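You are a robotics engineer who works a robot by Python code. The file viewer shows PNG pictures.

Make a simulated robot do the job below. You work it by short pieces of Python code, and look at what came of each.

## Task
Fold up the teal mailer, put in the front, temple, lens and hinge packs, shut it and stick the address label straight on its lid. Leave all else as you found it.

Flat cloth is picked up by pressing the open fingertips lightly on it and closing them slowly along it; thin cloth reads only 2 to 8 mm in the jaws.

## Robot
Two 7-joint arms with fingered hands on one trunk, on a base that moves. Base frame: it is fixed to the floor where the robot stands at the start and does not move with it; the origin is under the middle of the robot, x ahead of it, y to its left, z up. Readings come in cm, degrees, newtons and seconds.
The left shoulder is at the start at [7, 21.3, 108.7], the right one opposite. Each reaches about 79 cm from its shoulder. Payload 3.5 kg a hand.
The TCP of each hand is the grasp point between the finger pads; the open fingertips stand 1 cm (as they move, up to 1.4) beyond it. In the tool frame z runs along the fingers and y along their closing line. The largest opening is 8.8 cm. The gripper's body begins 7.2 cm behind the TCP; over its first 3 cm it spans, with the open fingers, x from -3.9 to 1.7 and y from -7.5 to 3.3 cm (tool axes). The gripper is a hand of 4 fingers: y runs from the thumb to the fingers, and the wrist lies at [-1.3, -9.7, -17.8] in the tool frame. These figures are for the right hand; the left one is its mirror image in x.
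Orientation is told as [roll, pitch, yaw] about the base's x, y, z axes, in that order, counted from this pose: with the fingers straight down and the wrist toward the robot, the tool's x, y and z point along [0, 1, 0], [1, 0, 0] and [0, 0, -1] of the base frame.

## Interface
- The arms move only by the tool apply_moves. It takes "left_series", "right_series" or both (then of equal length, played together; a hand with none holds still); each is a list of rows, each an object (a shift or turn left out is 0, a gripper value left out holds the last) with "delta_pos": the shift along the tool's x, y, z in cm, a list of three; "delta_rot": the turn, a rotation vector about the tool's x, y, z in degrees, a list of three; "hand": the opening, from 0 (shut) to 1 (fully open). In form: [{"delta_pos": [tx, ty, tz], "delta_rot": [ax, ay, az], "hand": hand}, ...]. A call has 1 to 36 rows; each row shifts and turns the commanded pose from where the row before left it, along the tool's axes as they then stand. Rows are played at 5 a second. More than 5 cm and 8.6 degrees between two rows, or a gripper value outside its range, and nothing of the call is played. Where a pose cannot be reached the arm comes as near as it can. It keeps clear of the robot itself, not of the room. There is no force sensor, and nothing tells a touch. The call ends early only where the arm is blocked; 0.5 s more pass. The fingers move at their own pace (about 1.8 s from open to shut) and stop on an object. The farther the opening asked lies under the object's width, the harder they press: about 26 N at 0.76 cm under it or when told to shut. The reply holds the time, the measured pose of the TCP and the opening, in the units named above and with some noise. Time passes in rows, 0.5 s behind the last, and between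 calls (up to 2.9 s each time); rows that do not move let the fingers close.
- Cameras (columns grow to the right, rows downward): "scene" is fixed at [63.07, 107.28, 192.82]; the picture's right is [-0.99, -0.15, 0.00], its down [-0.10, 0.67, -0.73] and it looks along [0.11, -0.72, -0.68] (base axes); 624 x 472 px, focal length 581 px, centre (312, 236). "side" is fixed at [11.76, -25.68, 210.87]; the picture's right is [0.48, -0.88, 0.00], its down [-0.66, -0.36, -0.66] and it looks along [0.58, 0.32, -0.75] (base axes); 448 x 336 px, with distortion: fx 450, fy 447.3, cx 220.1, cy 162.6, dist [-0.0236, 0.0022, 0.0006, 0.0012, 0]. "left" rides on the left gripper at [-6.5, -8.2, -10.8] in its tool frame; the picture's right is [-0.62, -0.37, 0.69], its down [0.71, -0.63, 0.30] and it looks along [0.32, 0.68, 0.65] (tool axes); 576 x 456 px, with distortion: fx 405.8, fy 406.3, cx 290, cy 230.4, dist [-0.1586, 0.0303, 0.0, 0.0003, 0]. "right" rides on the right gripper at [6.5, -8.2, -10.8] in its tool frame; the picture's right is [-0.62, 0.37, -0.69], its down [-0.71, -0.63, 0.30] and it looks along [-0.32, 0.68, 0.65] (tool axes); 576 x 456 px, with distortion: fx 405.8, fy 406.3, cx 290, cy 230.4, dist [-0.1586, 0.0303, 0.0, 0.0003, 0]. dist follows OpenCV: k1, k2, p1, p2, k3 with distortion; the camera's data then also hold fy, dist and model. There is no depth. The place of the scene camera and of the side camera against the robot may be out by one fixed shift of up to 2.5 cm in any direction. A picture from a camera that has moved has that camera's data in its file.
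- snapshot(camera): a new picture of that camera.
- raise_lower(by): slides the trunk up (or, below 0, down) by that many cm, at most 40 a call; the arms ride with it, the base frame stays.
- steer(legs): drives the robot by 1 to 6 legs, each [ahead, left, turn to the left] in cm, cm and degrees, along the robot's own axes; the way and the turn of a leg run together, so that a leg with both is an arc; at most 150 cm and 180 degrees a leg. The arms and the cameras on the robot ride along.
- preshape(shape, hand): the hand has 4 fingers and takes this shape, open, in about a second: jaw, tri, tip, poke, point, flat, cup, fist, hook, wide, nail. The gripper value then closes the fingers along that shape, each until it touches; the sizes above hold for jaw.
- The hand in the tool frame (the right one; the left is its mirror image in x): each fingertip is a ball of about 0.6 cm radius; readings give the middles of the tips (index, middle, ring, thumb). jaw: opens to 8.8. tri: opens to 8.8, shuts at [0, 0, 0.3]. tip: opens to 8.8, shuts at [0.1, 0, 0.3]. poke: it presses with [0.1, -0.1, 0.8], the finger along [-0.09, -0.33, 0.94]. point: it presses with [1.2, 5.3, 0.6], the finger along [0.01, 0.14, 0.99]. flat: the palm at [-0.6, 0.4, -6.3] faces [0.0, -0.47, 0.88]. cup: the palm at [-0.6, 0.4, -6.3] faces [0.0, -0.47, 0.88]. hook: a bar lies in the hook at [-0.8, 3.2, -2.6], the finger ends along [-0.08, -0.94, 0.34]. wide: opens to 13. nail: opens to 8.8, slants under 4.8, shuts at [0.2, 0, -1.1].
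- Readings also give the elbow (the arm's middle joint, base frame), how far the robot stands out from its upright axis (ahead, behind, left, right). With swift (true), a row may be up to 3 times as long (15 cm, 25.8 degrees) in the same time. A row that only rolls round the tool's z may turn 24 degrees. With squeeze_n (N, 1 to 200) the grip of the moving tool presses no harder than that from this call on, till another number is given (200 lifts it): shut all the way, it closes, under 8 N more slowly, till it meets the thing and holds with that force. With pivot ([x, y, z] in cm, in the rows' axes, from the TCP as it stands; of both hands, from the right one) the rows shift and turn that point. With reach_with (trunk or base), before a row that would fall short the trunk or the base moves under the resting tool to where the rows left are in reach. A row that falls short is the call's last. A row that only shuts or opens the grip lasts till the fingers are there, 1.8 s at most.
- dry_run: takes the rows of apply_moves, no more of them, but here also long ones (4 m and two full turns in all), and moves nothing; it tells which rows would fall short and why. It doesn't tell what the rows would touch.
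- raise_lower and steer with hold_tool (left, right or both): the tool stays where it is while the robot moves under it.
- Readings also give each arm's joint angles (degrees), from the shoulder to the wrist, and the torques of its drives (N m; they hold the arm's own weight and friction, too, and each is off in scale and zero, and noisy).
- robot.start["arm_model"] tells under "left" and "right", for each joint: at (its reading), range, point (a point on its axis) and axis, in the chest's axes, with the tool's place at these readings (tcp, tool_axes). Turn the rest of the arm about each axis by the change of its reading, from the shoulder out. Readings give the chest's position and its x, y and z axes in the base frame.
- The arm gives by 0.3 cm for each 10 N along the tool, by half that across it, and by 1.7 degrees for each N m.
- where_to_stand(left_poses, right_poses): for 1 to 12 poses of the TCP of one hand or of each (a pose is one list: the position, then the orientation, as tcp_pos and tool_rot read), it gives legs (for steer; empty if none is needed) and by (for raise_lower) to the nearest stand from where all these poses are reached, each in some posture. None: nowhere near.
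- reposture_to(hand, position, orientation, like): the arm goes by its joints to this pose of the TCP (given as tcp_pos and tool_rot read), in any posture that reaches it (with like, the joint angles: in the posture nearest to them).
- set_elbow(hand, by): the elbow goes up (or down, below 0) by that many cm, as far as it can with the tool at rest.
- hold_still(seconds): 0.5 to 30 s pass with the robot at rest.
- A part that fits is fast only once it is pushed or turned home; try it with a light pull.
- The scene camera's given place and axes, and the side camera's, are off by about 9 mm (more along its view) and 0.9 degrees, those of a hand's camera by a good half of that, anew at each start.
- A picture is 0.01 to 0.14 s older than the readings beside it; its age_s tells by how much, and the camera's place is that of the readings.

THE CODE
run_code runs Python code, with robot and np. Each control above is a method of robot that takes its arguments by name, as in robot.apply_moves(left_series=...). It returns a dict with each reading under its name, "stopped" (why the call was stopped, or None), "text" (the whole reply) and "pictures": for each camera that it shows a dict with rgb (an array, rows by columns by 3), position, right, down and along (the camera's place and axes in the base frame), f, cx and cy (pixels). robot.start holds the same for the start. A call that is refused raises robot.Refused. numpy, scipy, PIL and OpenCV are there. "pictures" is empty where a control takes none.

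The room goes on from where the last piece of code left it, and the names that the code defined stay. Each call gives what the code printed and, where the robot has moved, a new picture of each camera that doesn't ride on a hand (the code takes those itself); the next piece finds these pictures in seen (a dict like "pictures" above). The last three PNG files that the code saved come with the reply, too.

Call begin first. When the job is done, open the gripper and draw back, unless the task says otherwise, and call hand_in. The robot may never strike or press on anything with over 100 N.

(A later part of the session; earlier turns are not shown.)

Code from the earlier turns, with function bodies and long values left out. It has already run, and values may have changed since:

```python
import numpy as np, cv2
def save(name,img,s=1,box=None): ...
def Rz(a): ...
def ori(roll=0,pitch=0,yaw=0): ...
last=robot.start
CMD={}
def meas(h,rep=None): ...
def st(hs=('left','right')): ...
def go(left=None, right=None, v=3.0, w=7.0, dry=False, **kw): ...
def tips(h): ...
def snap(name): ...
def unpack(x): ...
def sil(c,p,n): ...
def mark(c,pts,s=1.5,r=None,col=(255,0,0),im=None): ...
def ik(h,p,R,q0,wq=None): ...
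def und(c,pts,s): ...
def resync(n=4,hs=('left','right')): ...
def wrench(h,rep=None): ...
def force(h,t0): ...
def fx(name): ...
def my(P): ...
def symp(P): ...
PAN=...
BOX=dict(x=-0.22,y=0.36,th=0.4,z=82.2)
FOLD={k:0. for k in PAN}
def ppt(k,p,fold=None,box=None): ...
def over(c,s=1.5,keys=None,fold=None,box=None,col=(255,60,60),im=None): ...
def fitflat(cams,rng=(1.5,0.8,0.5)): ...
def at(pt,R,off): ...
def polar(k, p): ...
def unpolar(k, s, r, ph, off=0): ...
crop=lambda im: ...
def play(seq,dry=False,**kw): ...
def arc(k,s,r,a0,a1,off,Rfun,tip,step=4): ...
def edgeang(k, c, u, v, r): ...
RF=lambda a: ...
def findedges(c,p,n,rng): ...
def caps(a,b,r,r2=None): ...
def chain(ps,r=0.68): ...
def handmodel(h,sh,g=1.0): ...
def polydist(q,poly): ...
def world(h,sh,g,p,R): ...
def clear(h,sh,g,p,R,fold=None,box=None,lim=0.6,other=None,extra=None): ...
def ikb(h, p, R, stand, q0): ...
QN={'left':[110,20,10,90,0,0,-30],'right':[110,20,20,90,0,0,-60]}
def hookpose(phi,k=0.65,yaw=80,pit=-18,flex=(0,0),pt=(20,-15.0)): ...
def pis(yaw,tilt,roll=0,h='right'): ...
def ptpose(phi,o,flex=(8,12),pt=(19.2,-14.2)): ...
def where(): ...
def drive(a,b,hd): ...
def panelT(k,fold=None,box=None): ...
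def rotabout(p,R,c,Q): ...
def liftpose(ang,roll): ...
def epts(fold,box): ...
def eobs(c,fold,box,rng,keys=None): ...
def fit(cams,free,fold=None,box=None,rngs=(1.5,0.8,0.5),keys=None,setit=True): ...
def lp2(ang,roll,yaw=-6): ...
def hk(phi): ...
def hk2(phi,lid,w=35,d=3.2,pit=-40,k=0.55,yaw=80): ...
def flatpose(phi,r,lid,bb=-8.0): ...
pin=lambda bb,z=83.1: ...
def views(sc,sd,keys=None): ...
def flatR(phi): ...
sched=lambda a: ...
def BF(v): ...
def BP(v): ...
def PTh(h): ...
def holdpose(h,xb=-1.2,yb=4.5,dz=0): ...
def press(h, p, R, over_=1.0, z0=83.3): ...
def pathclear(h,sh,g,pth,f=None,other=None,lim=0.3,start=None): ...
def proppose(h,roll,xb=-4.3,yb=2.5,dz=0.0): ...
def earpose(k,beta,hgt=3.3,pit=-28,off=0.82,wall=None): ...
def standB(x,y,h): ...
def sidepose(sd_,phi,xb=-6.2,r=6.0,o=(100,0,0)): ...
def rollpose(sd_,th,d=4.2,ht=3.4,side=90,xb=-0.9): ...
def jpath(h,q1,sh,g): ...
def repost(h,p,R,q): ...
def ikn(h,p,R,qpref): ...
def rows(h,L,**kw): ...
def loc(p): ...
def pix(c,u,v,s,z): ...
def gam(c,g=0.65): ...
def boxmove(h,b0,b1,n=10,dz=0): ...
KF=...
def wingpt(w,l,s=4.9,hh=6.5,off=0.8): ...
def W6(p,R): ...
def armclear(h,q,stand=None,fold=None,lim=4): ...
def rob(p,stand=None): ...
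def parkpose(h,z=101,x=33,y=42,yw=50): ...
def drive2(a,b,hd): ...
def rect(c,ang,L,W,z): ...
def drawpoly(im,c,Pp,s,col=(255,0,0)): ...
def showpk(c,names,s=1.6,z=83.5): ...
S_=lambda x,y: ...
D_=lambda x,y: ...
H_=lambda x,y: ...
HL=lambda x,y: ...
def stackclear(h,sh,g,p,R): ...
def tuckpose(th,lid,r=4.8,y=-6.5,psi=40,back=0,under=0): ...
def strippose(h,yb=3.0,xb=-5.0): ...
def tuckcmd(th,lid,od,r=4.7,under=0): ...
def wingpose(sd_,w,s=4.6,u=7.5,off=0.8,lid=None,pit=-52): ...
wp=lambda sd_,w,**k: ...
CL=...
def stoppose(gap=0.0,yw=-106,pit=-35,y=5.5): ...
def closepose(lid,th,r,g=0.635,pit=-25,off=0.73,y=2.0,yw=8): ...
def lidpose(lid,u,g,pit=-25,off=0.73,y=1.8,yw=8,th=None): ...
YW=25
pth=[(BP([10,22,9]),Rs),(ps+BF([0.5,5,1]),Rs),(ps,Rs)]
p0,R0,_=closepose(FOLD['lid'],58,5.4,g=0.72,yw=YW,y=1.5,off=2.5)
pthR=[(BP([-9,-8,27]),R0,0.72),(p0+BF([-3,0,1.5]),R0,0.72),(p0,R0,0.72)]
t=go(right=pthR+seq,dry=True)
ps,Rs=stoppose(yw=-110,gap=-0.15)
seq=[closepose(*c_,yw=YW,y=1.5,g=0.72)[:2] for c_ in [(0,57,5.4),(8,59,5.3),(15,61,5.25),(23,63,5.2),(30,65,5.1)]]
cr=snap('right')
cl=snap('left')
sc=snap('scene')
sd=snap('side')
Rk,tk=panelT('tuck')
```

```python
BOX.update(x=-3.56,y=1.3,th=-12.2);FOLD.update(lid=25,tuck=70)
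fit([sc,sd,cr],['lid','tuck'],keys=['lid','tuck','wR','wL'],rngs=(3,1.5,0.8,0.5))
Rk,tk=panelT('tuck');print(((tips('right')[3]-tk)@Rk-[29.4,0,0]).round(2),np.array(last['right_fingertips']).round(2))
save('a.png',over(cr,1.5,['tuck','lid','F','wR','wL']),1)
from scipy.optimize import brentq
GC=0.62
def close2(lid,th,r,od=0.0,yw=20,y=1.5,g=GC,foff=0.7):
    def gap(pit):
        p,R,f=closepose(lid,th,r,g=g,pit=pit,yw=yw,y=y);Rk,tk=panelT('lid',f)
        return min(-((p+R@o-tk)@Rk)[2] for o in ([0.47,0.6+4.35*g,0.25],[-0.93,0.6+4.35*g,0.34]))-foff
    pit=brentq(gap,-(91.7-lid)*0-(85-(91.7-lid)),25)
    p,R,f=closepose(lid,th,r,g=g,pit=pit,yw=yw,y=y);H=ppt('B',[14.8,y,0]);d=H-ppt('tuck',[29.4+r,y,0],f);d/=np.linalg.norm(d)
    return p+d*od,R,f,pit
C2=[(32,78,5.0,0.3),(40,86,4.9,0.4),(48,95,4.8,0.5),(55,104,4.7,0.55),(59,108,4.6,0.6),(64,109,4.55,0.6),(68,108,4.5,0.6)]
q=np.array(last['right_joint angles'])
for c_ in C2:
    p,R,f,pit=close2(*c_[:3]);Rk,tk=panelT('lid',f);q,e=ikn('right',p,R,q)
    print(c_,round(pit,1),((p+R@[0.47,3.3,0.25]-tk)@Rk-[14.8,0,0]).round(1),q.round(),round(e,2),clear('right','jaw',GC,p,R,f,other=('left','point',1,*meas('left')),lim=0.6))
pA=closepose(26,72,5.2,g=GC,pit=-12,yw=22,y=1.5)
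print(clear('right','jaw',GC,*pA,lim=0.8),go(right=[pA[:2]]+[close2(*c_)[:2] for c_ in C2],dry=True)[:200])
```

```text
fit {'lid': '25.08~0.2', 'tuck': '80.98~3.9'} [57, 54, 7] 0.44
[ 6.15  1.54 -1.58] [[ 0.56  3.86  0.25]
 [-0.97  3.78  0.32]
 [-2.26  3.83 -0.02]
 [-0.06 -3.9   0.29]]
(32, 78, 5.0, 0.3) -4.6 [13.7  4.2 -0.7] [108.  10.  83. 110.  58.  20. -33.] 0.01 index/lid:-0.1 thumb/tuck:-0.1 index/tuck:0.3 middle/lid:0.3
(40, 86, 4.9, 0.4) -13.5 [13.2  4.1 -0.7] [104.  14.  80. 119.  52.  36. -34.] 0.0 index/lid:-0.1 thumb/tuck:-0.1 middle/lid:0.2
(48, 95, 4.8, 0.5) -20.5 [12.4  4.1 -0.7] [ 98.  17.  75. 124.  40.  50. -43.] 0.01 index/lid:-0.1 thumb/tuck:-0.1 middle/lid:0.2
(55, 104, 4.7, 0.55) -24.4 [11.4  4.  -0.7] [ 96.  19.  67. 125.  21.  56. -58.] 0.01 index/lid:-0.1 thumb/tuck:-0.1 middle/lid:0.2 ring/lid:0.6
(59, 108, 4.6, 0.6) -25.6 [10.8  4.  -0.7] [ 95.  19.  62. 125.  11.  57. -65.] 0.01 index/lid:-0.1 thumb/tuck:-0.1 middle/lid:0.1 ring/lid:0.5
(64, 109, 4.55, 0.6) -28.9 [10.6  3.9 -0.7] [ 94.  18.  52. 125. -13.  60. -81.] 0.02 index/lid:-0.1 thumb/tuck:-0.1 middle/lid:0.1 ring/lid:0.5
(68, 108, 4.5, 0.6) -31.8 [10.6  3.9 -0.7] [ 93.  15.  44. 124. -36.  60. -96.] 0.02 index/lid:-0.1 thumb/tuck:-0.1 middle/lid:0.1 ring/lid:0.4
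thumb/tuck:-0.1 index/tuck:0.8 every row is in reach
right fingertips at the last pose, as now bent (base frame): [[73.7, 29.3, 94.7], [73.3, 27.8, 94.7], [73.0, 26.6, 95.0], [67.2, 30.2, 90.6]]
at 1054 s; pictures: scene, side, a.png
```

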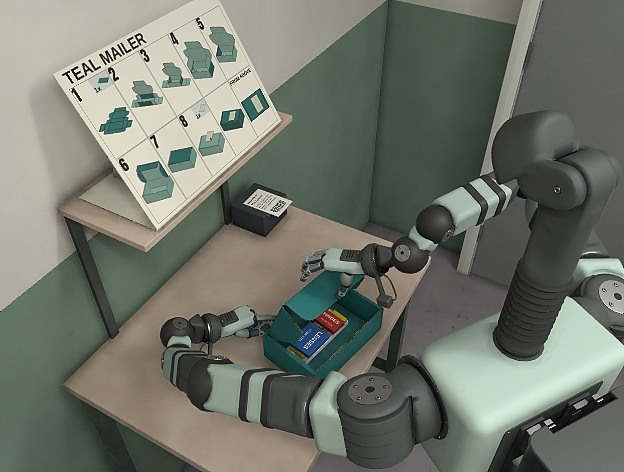

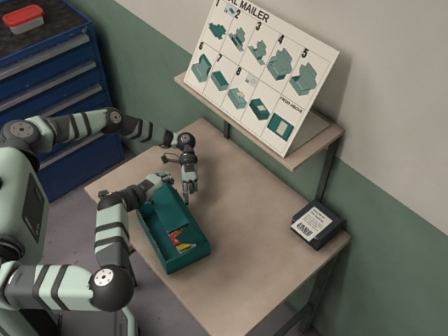

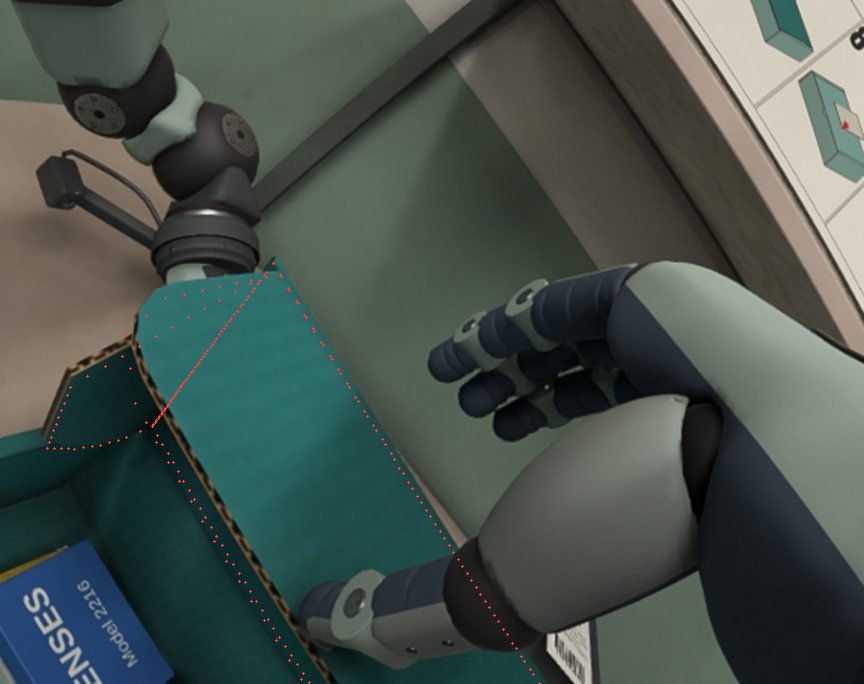

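```python
go(right=[pA[:2]+(GC,)],v=0.5,w=4,squeeze_n=200)
go(right=[close2(*c_)[:2] for c_ in C2[:3]],v=0.7,w=4);st()
cr=snap('right');cl=snap('left');sc=snap('scene'); sd=snap('side')
FOLD.update(lid=48,tuck=95)
fit([sc,sd],['x','y','th','lid'],keys=['base','sR','pR','pL','lid','wR','wL','B','sL'],rngs=(3,1.5,0.8,0.5))
def thumbth():
    Rk,tk=panelT('lid');v=(tips('right')[3]-tk)@Rk-[29.4,0,0];d=np.hypot(v[0],v[2]);th=np.degrees(np.arctan2(v[2],v[0])+np.arcsin(0.68/d));print('theta',round(th,1),'r',round(np.sqrt(d*d-0.46),2),'index',((tips('right')[0]-tk)@Rk-[14.8,0,0]).round(2));return th
FOLD['tuck']=thumbth()
save('a.png',np.hstack([over(cr,1.4,['tuck','lid','F','wR','wL']),over(cl,1.4,['B','lid','sL','wL'])]),1);save('b.png',views(sc,sd),1)
```

```text
l: p=[ 9.57  8.17 85.44] rpy=[  -0.5  -35.  -120.1] w=8.04 point err=[0.57 0.13 0.23] rerr=[0.2 0.4 1.9] q= [ 68  38  61  41 -39 -73 -88] elb [ -1.  36. 109.]
r: p=[-6.45  4.68 98.67] rpy=[ -0.5 -22.2   7.8] w=5.46 jaw err=[-0.37  0.25  1.25] rerr=[-0.2 -1.8 -0.2] q= [ 98  17  75 125  40  52 -43] elb [-32. -22. 123.]
fit {'x': '-2.21~0.1', 'y': '1.12~0.1', 'th': '-15.36~0.6', 'lid': '51.25~0.6'} [46, 99] 0.39
theta 71.6 r 4.7 index [14.26  3.98 -1.19]
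at 1058 s; pictures: scene, side, a.png, b.png
```

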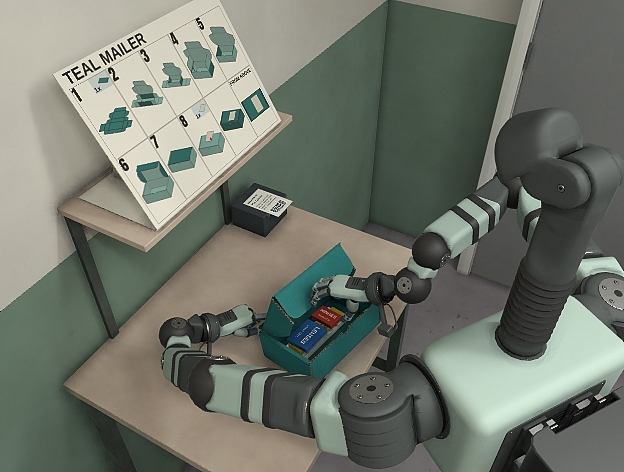

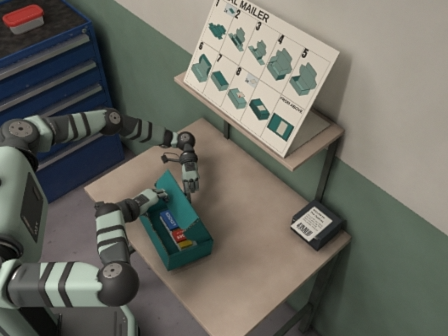

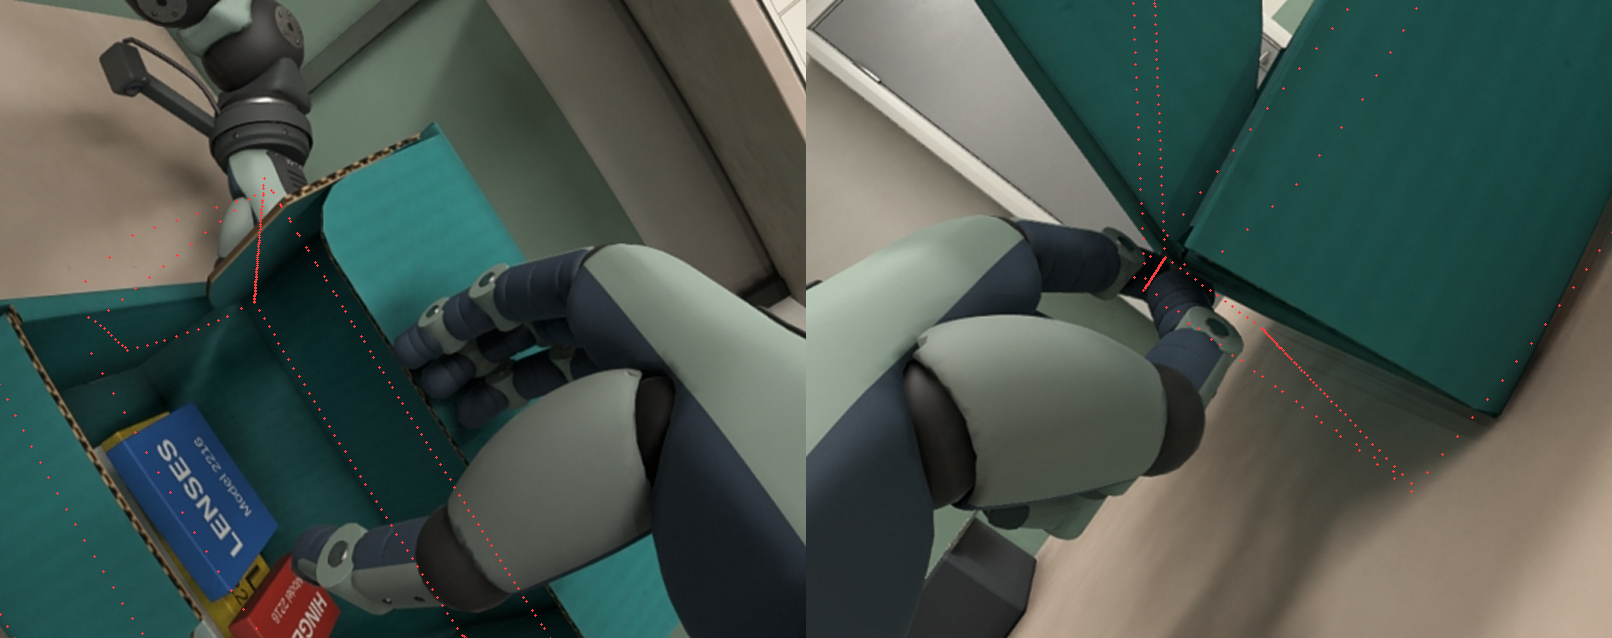

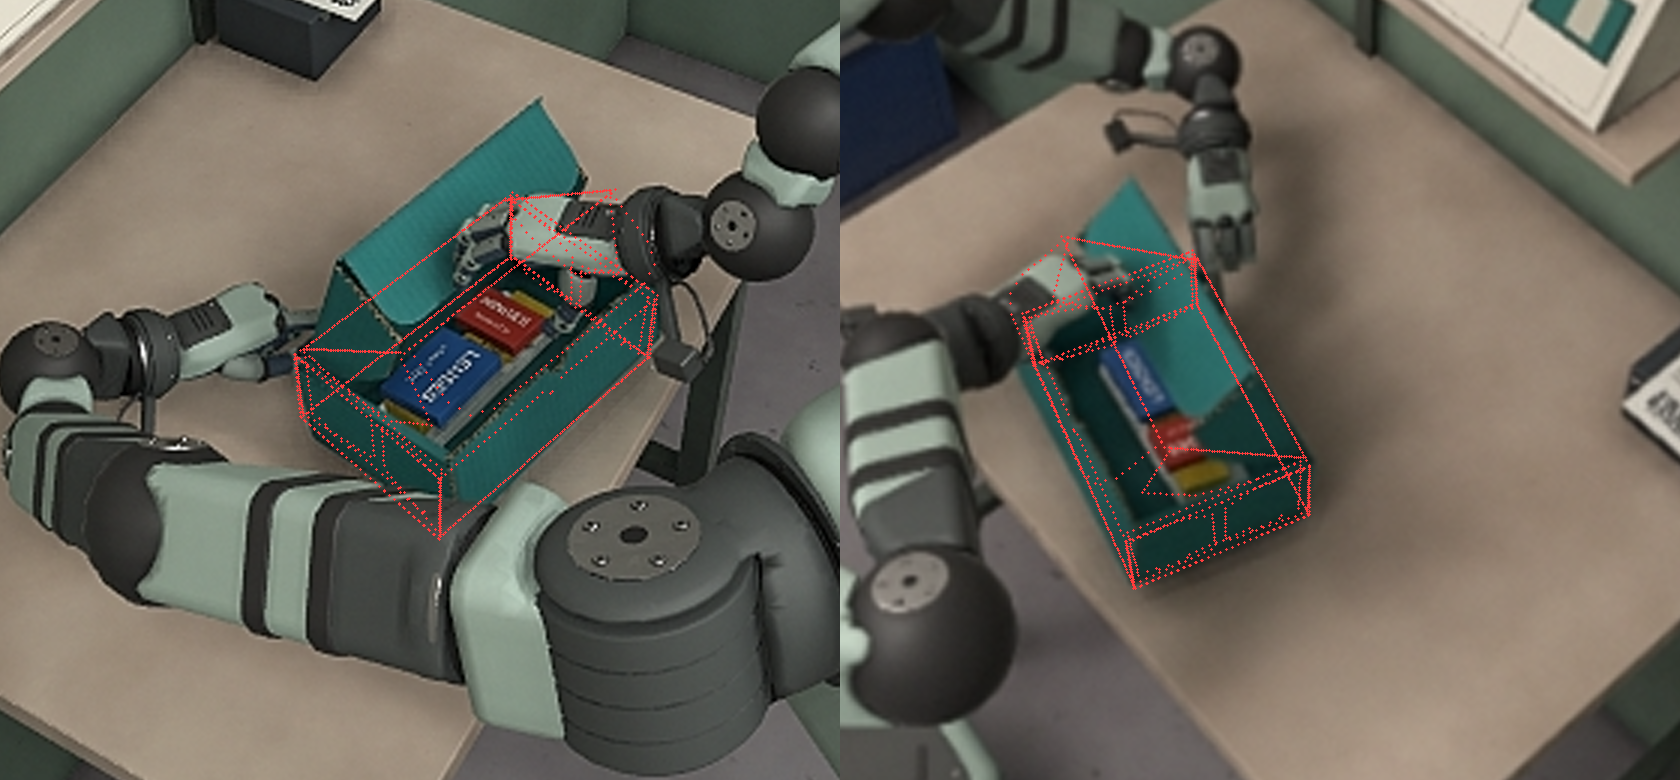

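```python
BOX.update(x=-2.9,y=1.2,th=-13,pit=5,z=82.2+7.5*np.sin(np.radians(5)));FOLD.update(lid=25,tuck=110)
for i in range(2):
    fit([sc,sd,cr],['x','y','th','pit','z','lid','tuck'],keys=['base','sR','pR','pL','lid','wR','wL','B','sL','tuck','F'],rngs=(4,3,1.5,0.8,0.5))
Rk,tk=panelT('tuck');print([((t-tk)@Rk-[29.4,0,0]).round(2) for t in tips('right')])
save('a.png',np.hstack([over(cr,1.4,['tuck','lid','F','wR','wL']),over(cl,1.4,['B','lid','sL','wL'])]),1);save('b.png',views(sc,sd),1)
save('c.png',np.hstack([cv2.resize(gam(sc)['rgb'][220:400,240:410],None,fx=5,fy=5,interpolation=cv2.INTER_CUBIC),cv2.resize(gam(sd)['rgb'][150:279,115:235],None,fx=900/129,fy=900/129,interpolation=cv2.INTER_CUBIC)]),1)
```

```text
fit {'x': '-3.40~0.0', 'y': '1.33~0.0', 'th': '-11.71~0.2', 'pit': '10.13~0.4', 'z': '83.28~0.1', 'lid': '28.04~0.4', 'tuck': '108.53~2.5'} [156, 235, 40] 0.23
fit {'x': '-3.40~0.0', 'y': '1.33~0.0', 'th': '-11.71~0.2', 'pit': '10.07~0.4', 'z': '83.28~0.1', 'lid': '27.98~0.4', 'tuck': '108.55~2.5'} [155, 235, 39] 0.22
[array([ 6.66,  4.15, -0.39]), array([ 6.25,  2.89, -0.05]), array([ 5.87,  1.46, -0.23]), array([12.68,  1.67, -1.48])]
at 1058 s; pictures: a.png, b.png, c.png
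```

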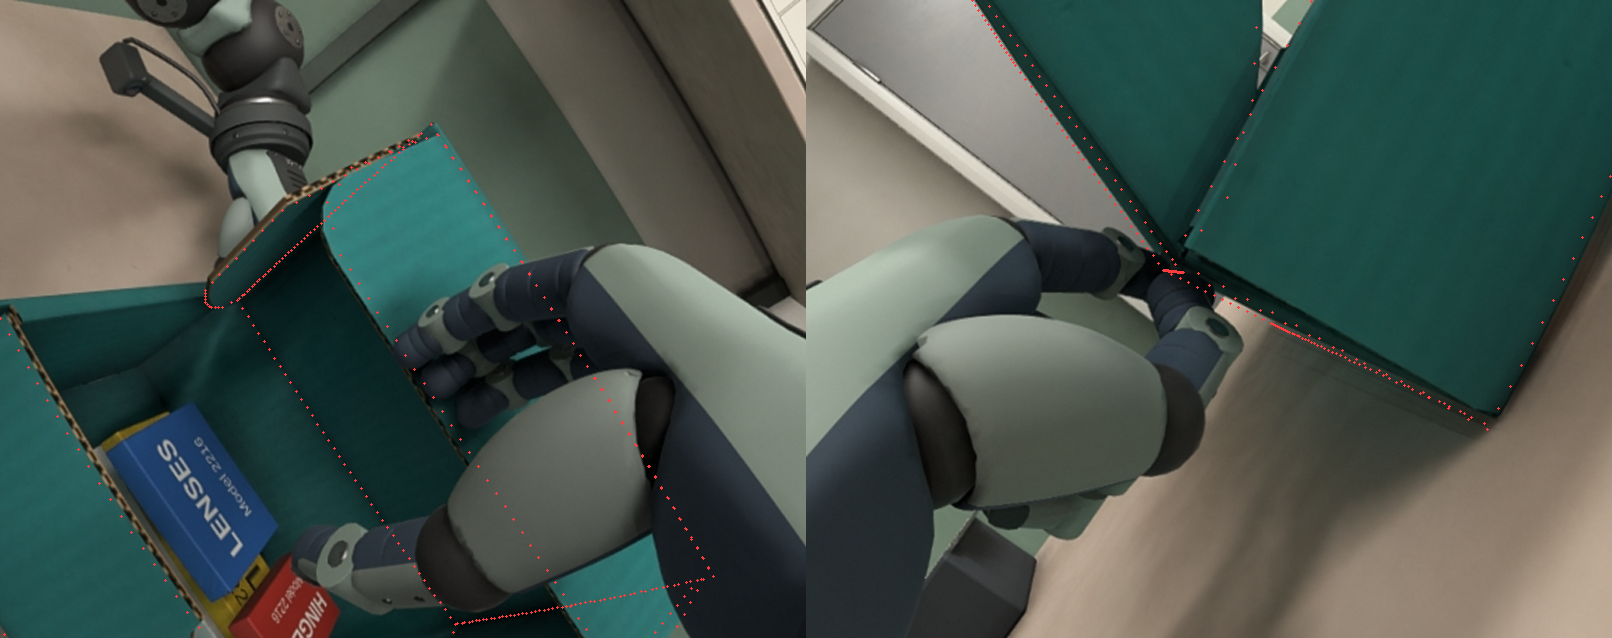

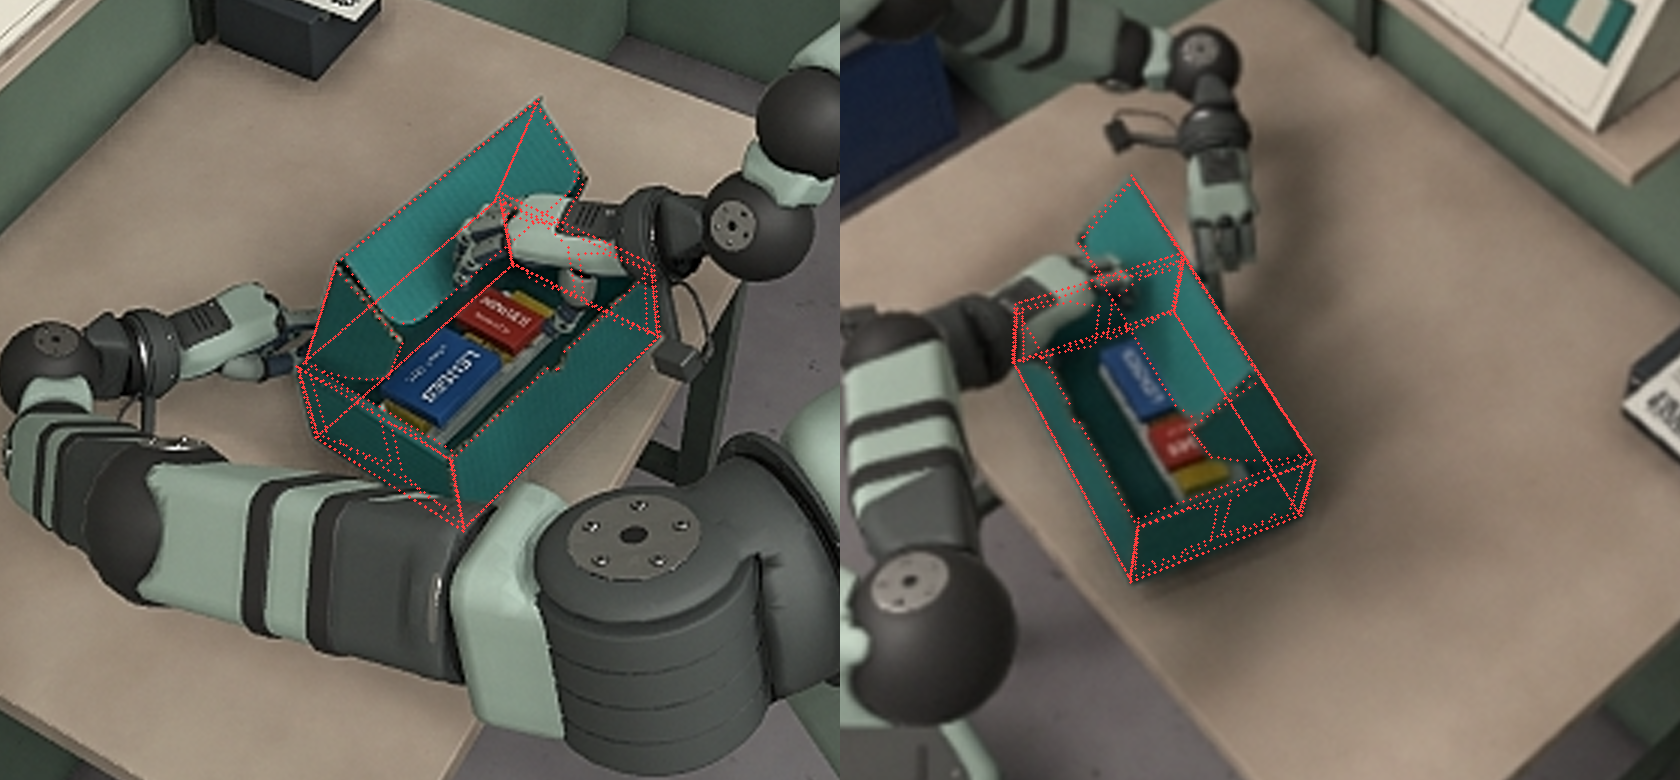

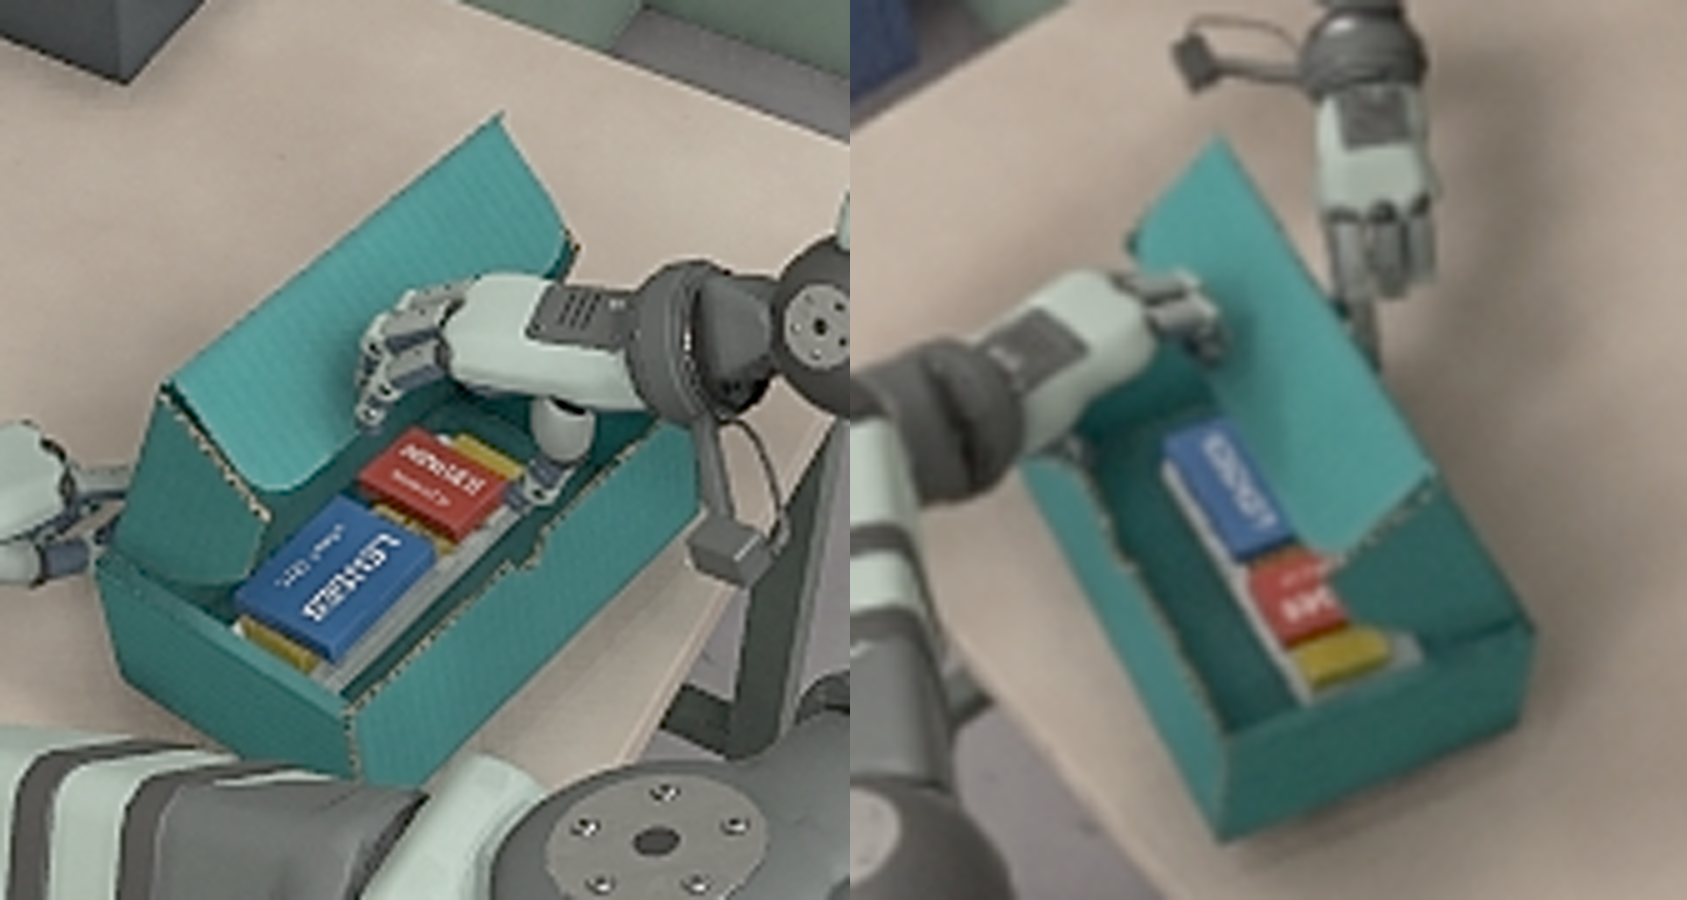

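```python
p,R=CMD['right']
go(right=[(p+BF([-0.6,0,2.5]),R),(p+BF([0.2,0,5.0]),R)],v=0.45)
go(right=[(p+BF([2.0,0,9]),R),(p+BF([2,0,13]),R)],v=1.0);st()
cr=snap('right');cl=snap('left');sc=snap('scene'); sd=snap('side')
BOX.update(x=-3.6,y=1.3,th=-12,pit=0,z=82.2);FOLD.update(lid=10,tuck=75)
for i in range(2): fit([sc,sd],['x','y','th','lid','tuck'],keys=KF+['pR','pL'],rngs=(4,3,1.5,0.8,0.5))
fit([sc,sd],['wL','wR','F','B','lid'],keys=KF+['pR','pL','F'],setit=False)
save('a.png',np.hstack([over(cr,1.4,['tuck','lid','F','wR','wL']),over(cl,1.4,['B','lid','sL','wL'])]),1);save('b.png',views(sc,sd),1)
```

```text
l: p=[ 8.95  8.31 85.35] rpy=[   0.   -35.1 -122.2] w=8.04 point err=[-0.05  0.27  0.14] rerr=[-0.1  0.1  0. ] q= [ 68  39  60  42 -40 -73 -89] elb [ -1.  36. 109.]
r: p=[ -4.04   4.05 110.68] rpy=[  0.  -20.4   7.8] w=5.52 jaw err=[0.08 0.02 0.26] rerr=[-0.   0.1 -0. ] q= [115  17  88 120  56  28 -30] elb [-34. -21. 131.]
fit {'x': '-4.23~0.0', 'y': '1.05~0.1', 'th': '-7.80~0.2', 'lid': '10.05~0.2', 'tuck': '85.90~4.2'} [148, 207] 0.26
fit {'x': '-4.24~0.0', 'y': '1.05~0.1', 'th': '-7.79~0.2', 'lid': '10.05~0.2', 'tuck': '86.29~4.3'} [148, 207] 0.25
fit {'wL': '91.86~3.8', 'wR': '98.85~1.9', 'F': '88.31~1.5', 'B': '88.60~0.7', 'lid': '9.59~1.0'} [173, 239] 0.24
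at 1063 s; pictures: scene, side, a.png, b.png
```

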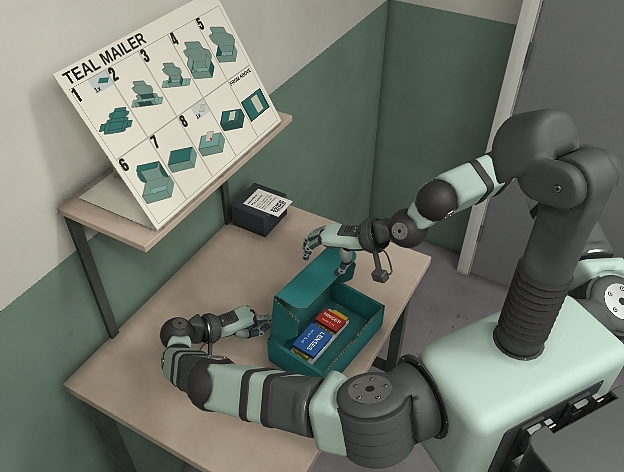

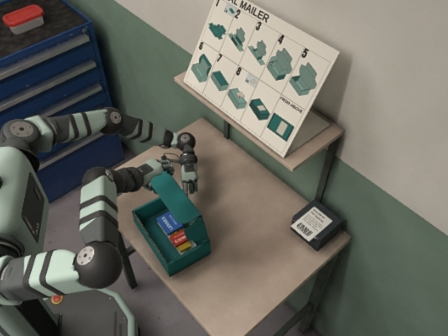

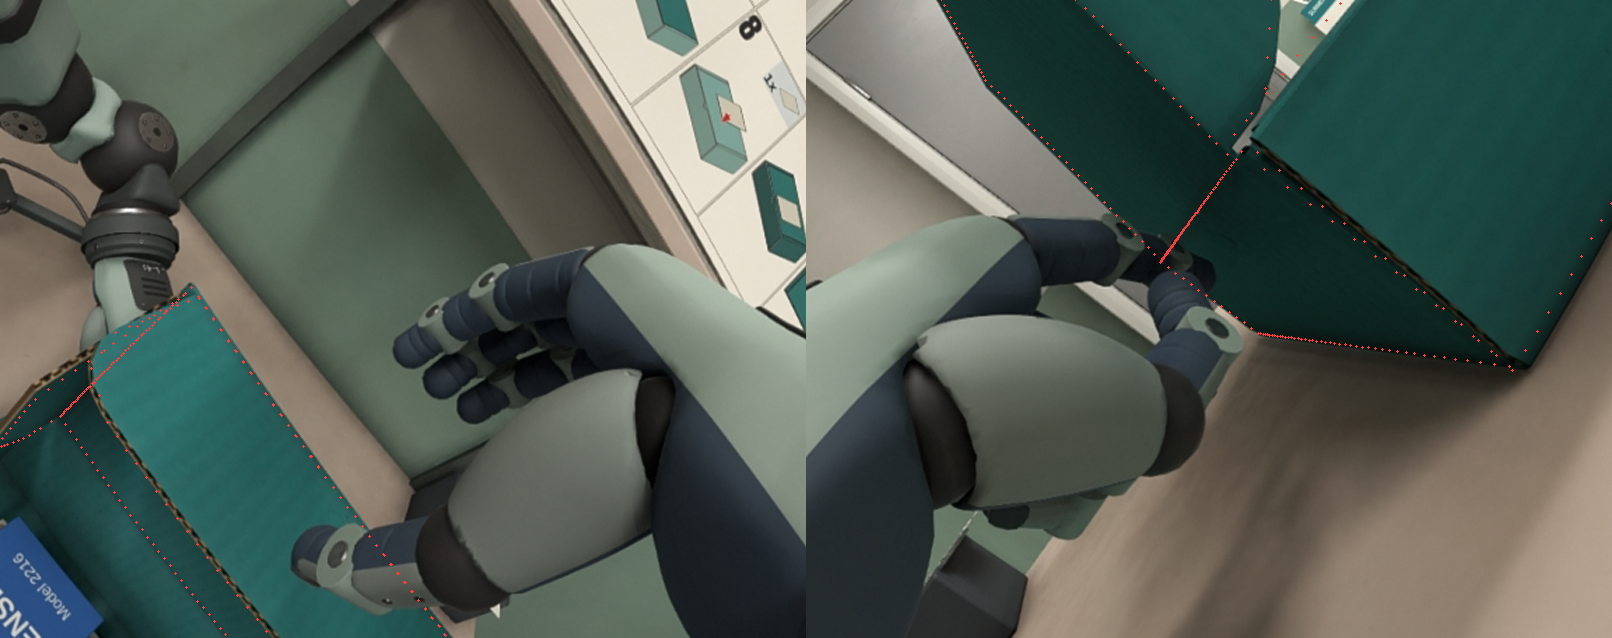

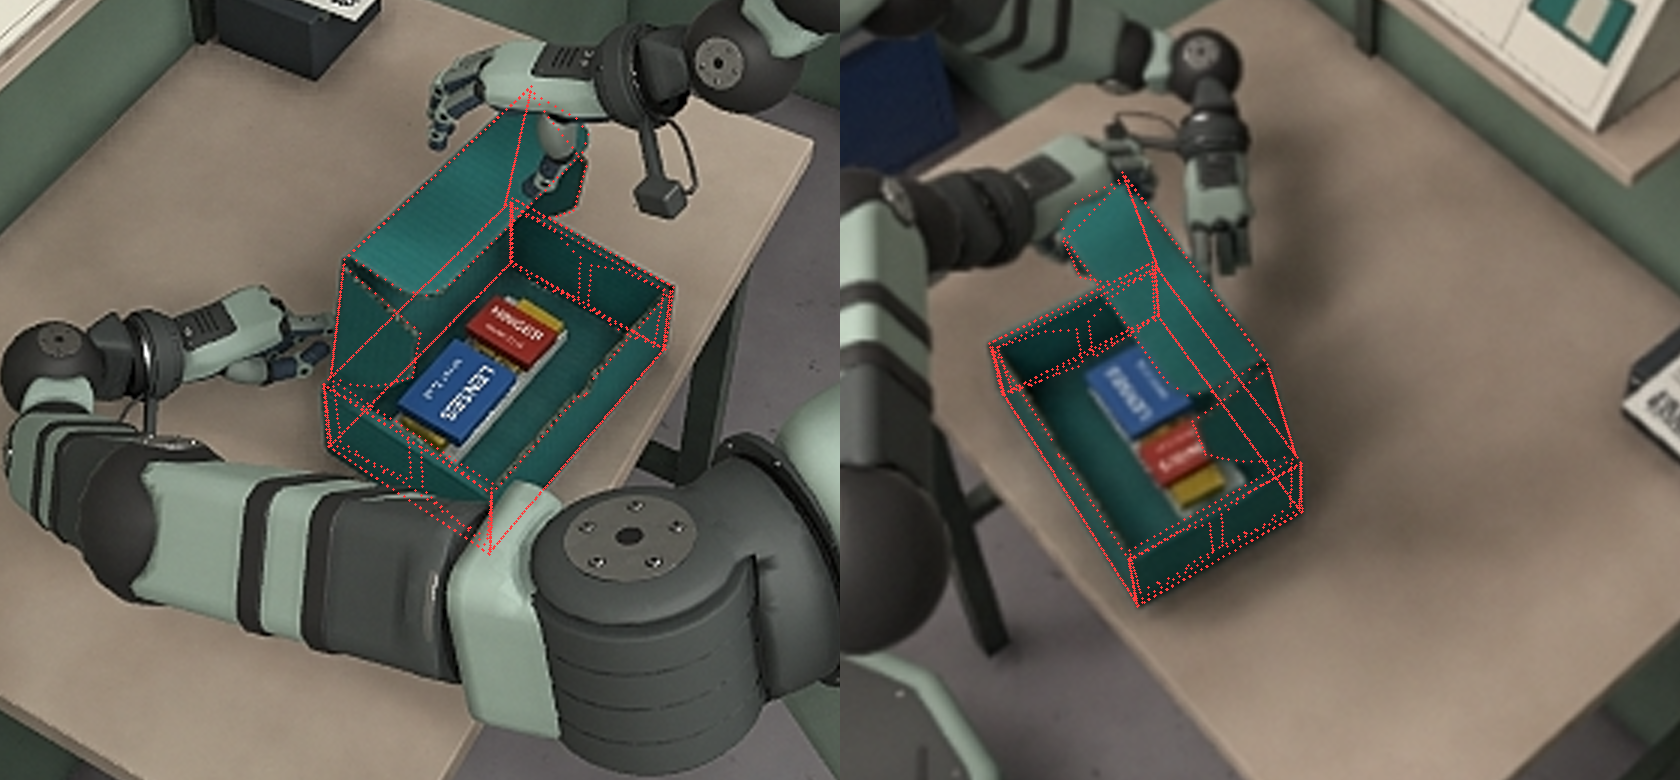

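```python
def multi(c,s,k,vals,key=None,box=None):
    im=cv2.resize(np.ascontiguousarray(gam(c)['rgb']),None,fx=s,fy=s,interpolation=cv2.INTER_CUBIC)
    for v,col in zip(vals,[(255,0,0),(255,255,0),(0,0,255)]):
        drawpoly(im,c,ppt(key or k,PAN[key or k][3],{**FOLD,k:v}),s,col)
    return im
save('a.png',np.hstack([multi(sc,10,'tuck',(70,80,90))[2400:3200,2700:3600],multi(sd,12,'tuck',(70,80,90))[1950:2750,1720:2560]]),1)
save('b.png',multi(cr,2.5,'tuck',(70,80,90))[400:1140,0:900],1)
```

```text
at 1063 s; pictures: a.png, b.png
```

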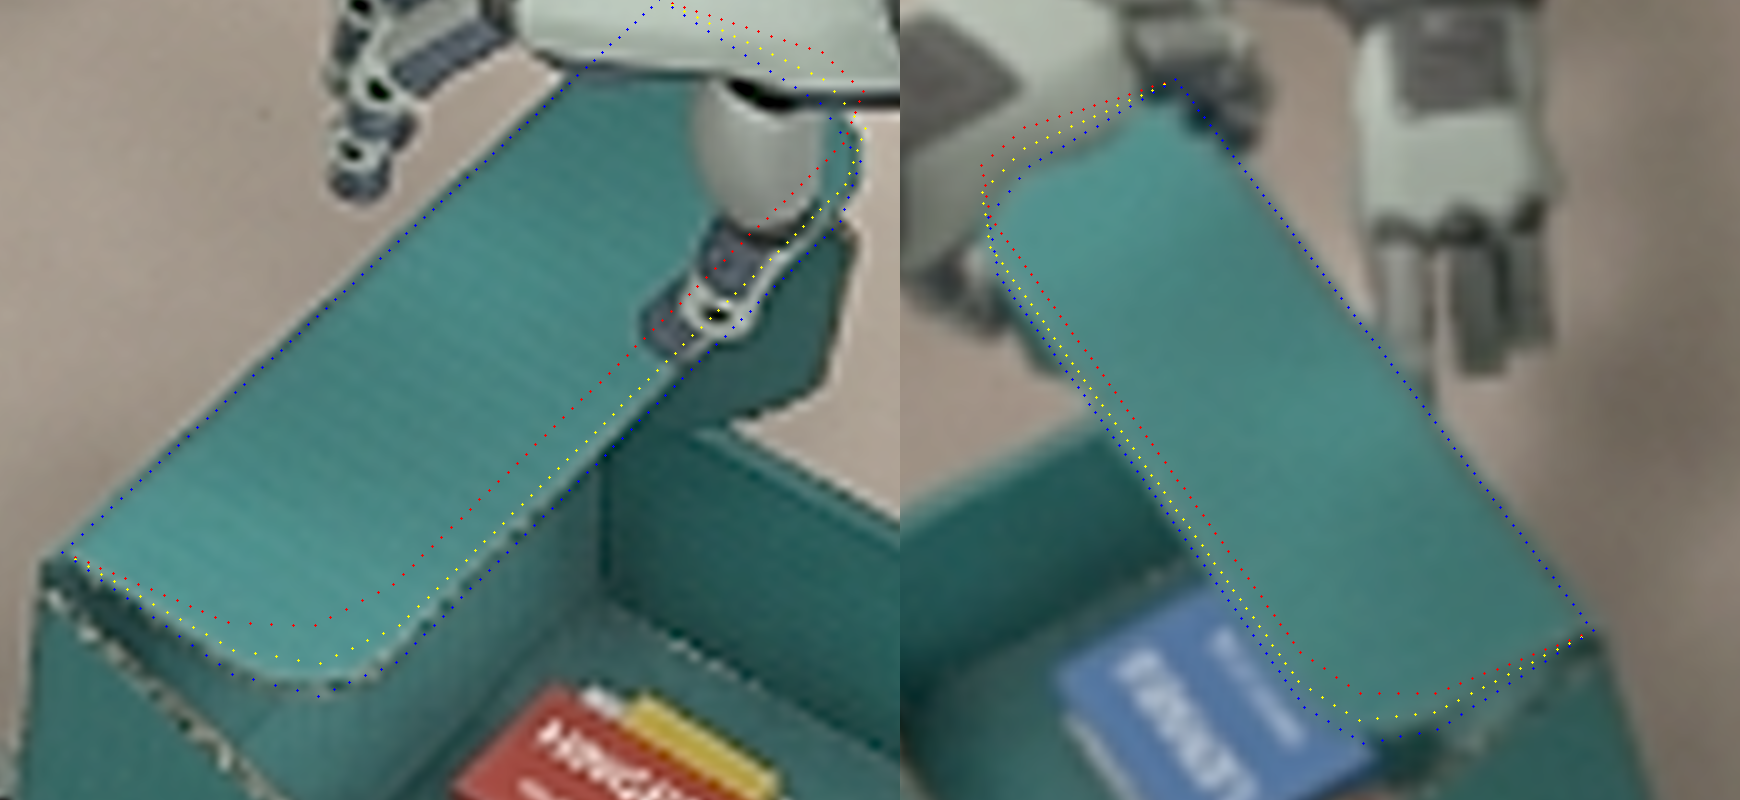

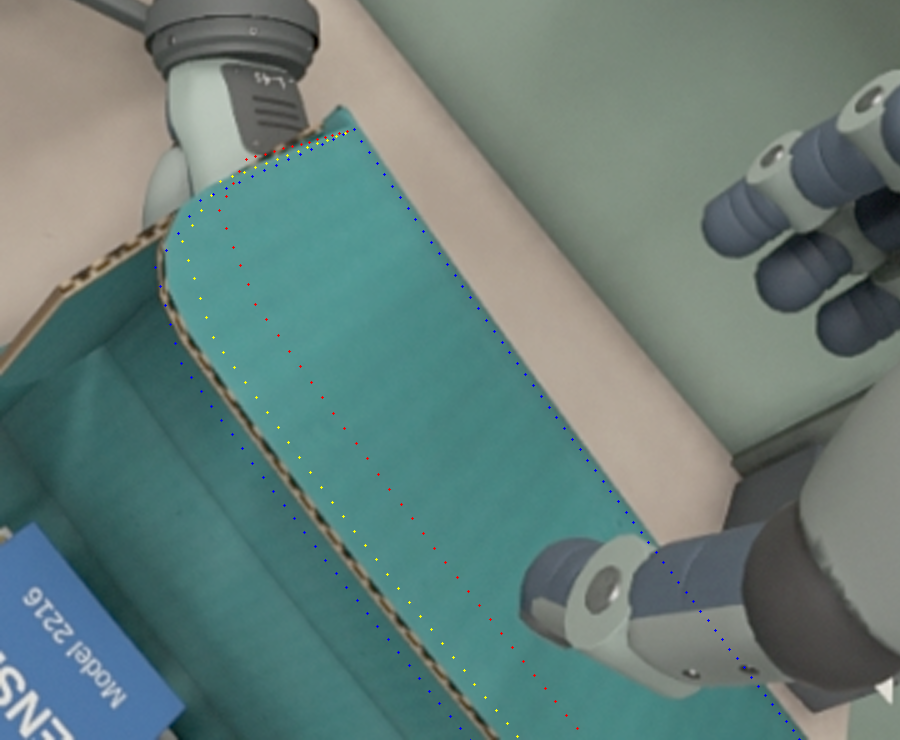

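```python
FOLD.update(tuck=86,lid=10,wL=94,wR=99,B=88.4,F=89.5)
st();print(BOX)
def tuckposeL(th,lid,r=5.0,y=5.5,psi=40,back=0,under=0):
    f={**FOLD,'tuck':th,'lid':lid};Rk,tk=panelT('tuck',f);Ru=panelT('tuck',{**f,'tuck':th-under})[0]
    yt=-Ru[:,2];zt=-np.cos(np.radians(psi))*Ru[:,1]-np.sin(np.radians(psi))*Ru[:,0];R=np.c_[np.cross(yt,zt),yt,zt]
    return ppt('tuck',[29.4+r,y,0],f)-(0.3+back)*zt,R,f
for yb in (3.0,4.5):
    ph_,Rh_=strippose('right',yb=yb);p=np.r_[ph_[:2],83.3]
    print(yb,clear('right','jaw',0.8,p,Rh_,lim=1.5),'|',clear('right','jaw',0.8,p+[0,0,7],Rh_,lim=1.5))
ph_,Rh_=strippose('right',yb=4.0);oth=('right','jaw',0.8,np.r_[ph_[:2],83.3],Rh_)
for stand in [standB(-48,9,-8)+(118,),standB(-46,9,-8)+(114,)]:
  for psi in (35,45):
    q=np.array([60,40,65,90,-70,-10,-100.])
    for th,lid,bk,un,g in [(86,10,5,8,0.35),(86,10,0,8,0.35),(86,10,0,0,0.03),(65,-3,0,10,0.03),(45,-10,0,16,0.03),(28,-14,0,18,0.03)]:
        p,R,f=tuckposeL(th,lid,psi=psi,back=bk,under=un);q,e,w=ikb('left',p,R,stand,q)
        print(psi,th,q,e,' '.join(x for x in clear('left','jaw',g,p,R,f,other=oth,lim=0.8).split() if '/tuck' not in x))
```

```text
l: p=[ 8.95  8.31 85.35] rpy=[   0.   -35.1 -122.2] w=8.04 point err=[-0.05  0.27  0.14] rerr=[-0.1  0.1  0. ] q= [ 68  39  60  42 -40 -73 -89] elb [ -1.  36. 109.]
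r: p=[ -4.04   4.05 110.68] rpy=[  0.  -20.4   7.8] w=5.52 jaw err=[0.08 0.02 0.26] rerr=[-0.   0.1 -0. ] q= [115  17  88 120  56  28 -30] elb [-34. -21. 131.]
{'x': -4.235000646873997, 'y': 1.050140341201725, 'th': -7.794371942050293, 'z': 82.2, 'pit': 0, 'rol': 0}
3.0 index/base:0.1 middle/base:0.1 index/table:0.2 middle/table:0.2 thumb/base:0.2 thumb/table:0.3 wrist/wR:0.4 ring/base:0.5 index/F:0.6 palm/F:0.6 ring/table:0.6 thenar/F:0.7 wrist/tuck:1.2 thumb/F:1.5 | wrist/tuck:-0.4 wrist/wR:1.0 index/F:1.4
4.5 index/base:0.1 middle/base:0.1 index/table:0.2 middle/table:0.2 thumb/base:0.2 thumb/table:0.3 index/F:0.5 ring/base:0.5 palm/F:0.6 ring/table:0.6 wrist/wR:0.6 thenar/F:0.7 thumb/F:1.5 | wrist/tuck:-0.1 wrist/wR:1.2 palm/wR:1.3 index/F:1.5
35 86 [  58.   48.   61.  114.  -78.  -14. -124.] 0.0 
35 86 [  59.   40.   65.  106.  -76.   -9. -122.] 0.0 
35 86 [  58.   38.   65.   99.  -79.  -16. -123.] 0.0 
35 65 [ 74.  50.  69. 122. -50.  26. -93.] 0.0 
35 45 [ 96.  53.  77. 119.   8.  30. -28.] 0.0 
35 28 [104.  46.  80. 104.  31.   8.  -2.] 0.0 
45 86 [  50.   45.   67.  120.  -80.   -9. -140.] 0.0 
45 86 [  52.   38.   71.  110.  -77.   -4. -136.] 0.0 
45 86 [  51.   36.   71.  103.  -80.  -12. -136.] 0.0 
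45 65 [  68.   48.   78.  127.  -51.   38. -107.] 0.0 
45 45 [ 95.  49.  88. 119.  29.  36. -22.] 0.01 
45 28 [101.  41.  91. 100.  49.   9.  -6.] 0.0 
35 86 [  61.   53.   61.  126.  -75.  -12. -131.] 0.0 
35 86 [  62.   44.   65.  117.  -73.   -6. -128.] 0.0 
35 86 [  61.   42.   65.  112.  -75.  -13. -130.] 0.0 
35 65 [ 79.  52.  70. 130. -48.  32. -94.] 0.0 
35 45 [105.  54.  77. 124.  16.  31. -18.] 0.0 
35 28 [111.  47.  80. 108.  35.   7.   5.] 0.0 
45 86 [  55.   48.   63.  131.  -80.   -6. -148.] 0.0 
45 86 [  57.   40.   68.  121.  -78.   -0. -143.] 0.0 
45 86 [  56.   39.   68.  115.  -80.   -8. -143.] 0.0 
45 65 [  76.   49.   75.  134.  -52.   46. -108.] 0.0 
45 45 [110.  48.  81. 124.  35.  34.  -9.] 0.01 
45 28 [113.  41.  84. 104.  48.   5.   3.] 0.0
at 1063 s; pictures: none, as the robot has not moved
```

```python
pl,Rl=CMD['left'];pr,Rr=CMD['right']
Rb=Rz(BOX['th'])
pthL=[(pl+BF([1.5,0,0]),Rl),(BP([11,20,9]),Rl),(BP([0,30,14]),Rb@ori(0,-25,-85))]
print(pathclear('left','point',1,pthL,lim=0.8));t=go(left=pthL,dry=True);print(t[:60])
go(left=pthL,v=2)
pthR=[(BP([-8,-8,29]),Rb@ori(0,-15,25)),(BP([-14,-16,20]),Rb@ori(0,0,30))]
print(pathclear('right','jaw',0.62,pthR,lim=1.5));t=go(right=pthR,dry=True);print(t[:160])
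if t.startswith('every'): go(right=pthR,v=2.5)
st();print(np.round(standB(-49,9,-8),1),np.round(where(),1))
stand=standB(-49,9,-8)+(118,)
pf=BP([-7.55,-6,5.0]);Rf=Rb@ori(0,0,0)
print(ikb('right',pf,Rf,stand,QN['right']),clear('right','jaw',0.3,pf,Rf,lim=1.0),stackclear('right','jaw',0.3,pf,Rf))
for th,lid,bk,un,g in [(86,10,5,8,0.35),(86,10,0,0,0.03),(65,-3,0,10,0.03),(45,-10,0,16,0.03)]:
    p,R,f=tuckposeL(th,lid,psi=35,back=bk,under=un);print(th,clear('left','jaw',g,p,R,f,other=('right','jaw',0.03,pf,Rf),lim=1.5))
```

```text
[]
every row is in reach
left fingertips at the last pose, as n
[]
every row is in reach
right fingertips at the last pose, as now bent (base frame): [[54.7, 18.6, 102.1], [54.9, 17.1, 102.1], [54.9, 15.8, 102.4], [48.1, 17.9, 
l: p=[-0.33 30.98 96.51] rpy=[  0.4 -25.2 -93. ] w=8.04 point err=[-0.16  0.21  0.31] rerr=[-0.2 -0.4 -0. ] q= [ 147   48  -54  116  -66  -35 -100] elb [ -7.  48. 134.]
r: p=[-20.36 -12.97 102.42] rpy=[ 0.4  0.  22.2] w=5.52 jaw err=[-0.08 -0.06  0.22] rerr=[ 0.4  0.2 -0. ] q= [110  60  82 131  55  -3 -70] elb [-53. -30. 125.]
[-51.6  16.6 -15.8] [-47.   20.5 -34.1]
(array([122.,   5.,  32., 128.,  34.,  37.,   8.]), 0.0, array([ 33., -12., -13.]))  
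86 
86 index/tuck:-0.1 middle/tuck:-0.1 ring/tuck:-0.1 thumb/tuck:0.0 thenar/wL:1.2
65 ring/tuck:-0.4 middle/tuck:-0.2 index/tuck:0.0 thumb/tuck:-0.0 thenar/tuck:1.3
45 ring/tuck:-0.6 middle/tuck:-0.3 index/tuck:0.0 thumb/tuck:-0.0 thenar/tuck:1.2
at 1070 s; pictures: scene, side
```

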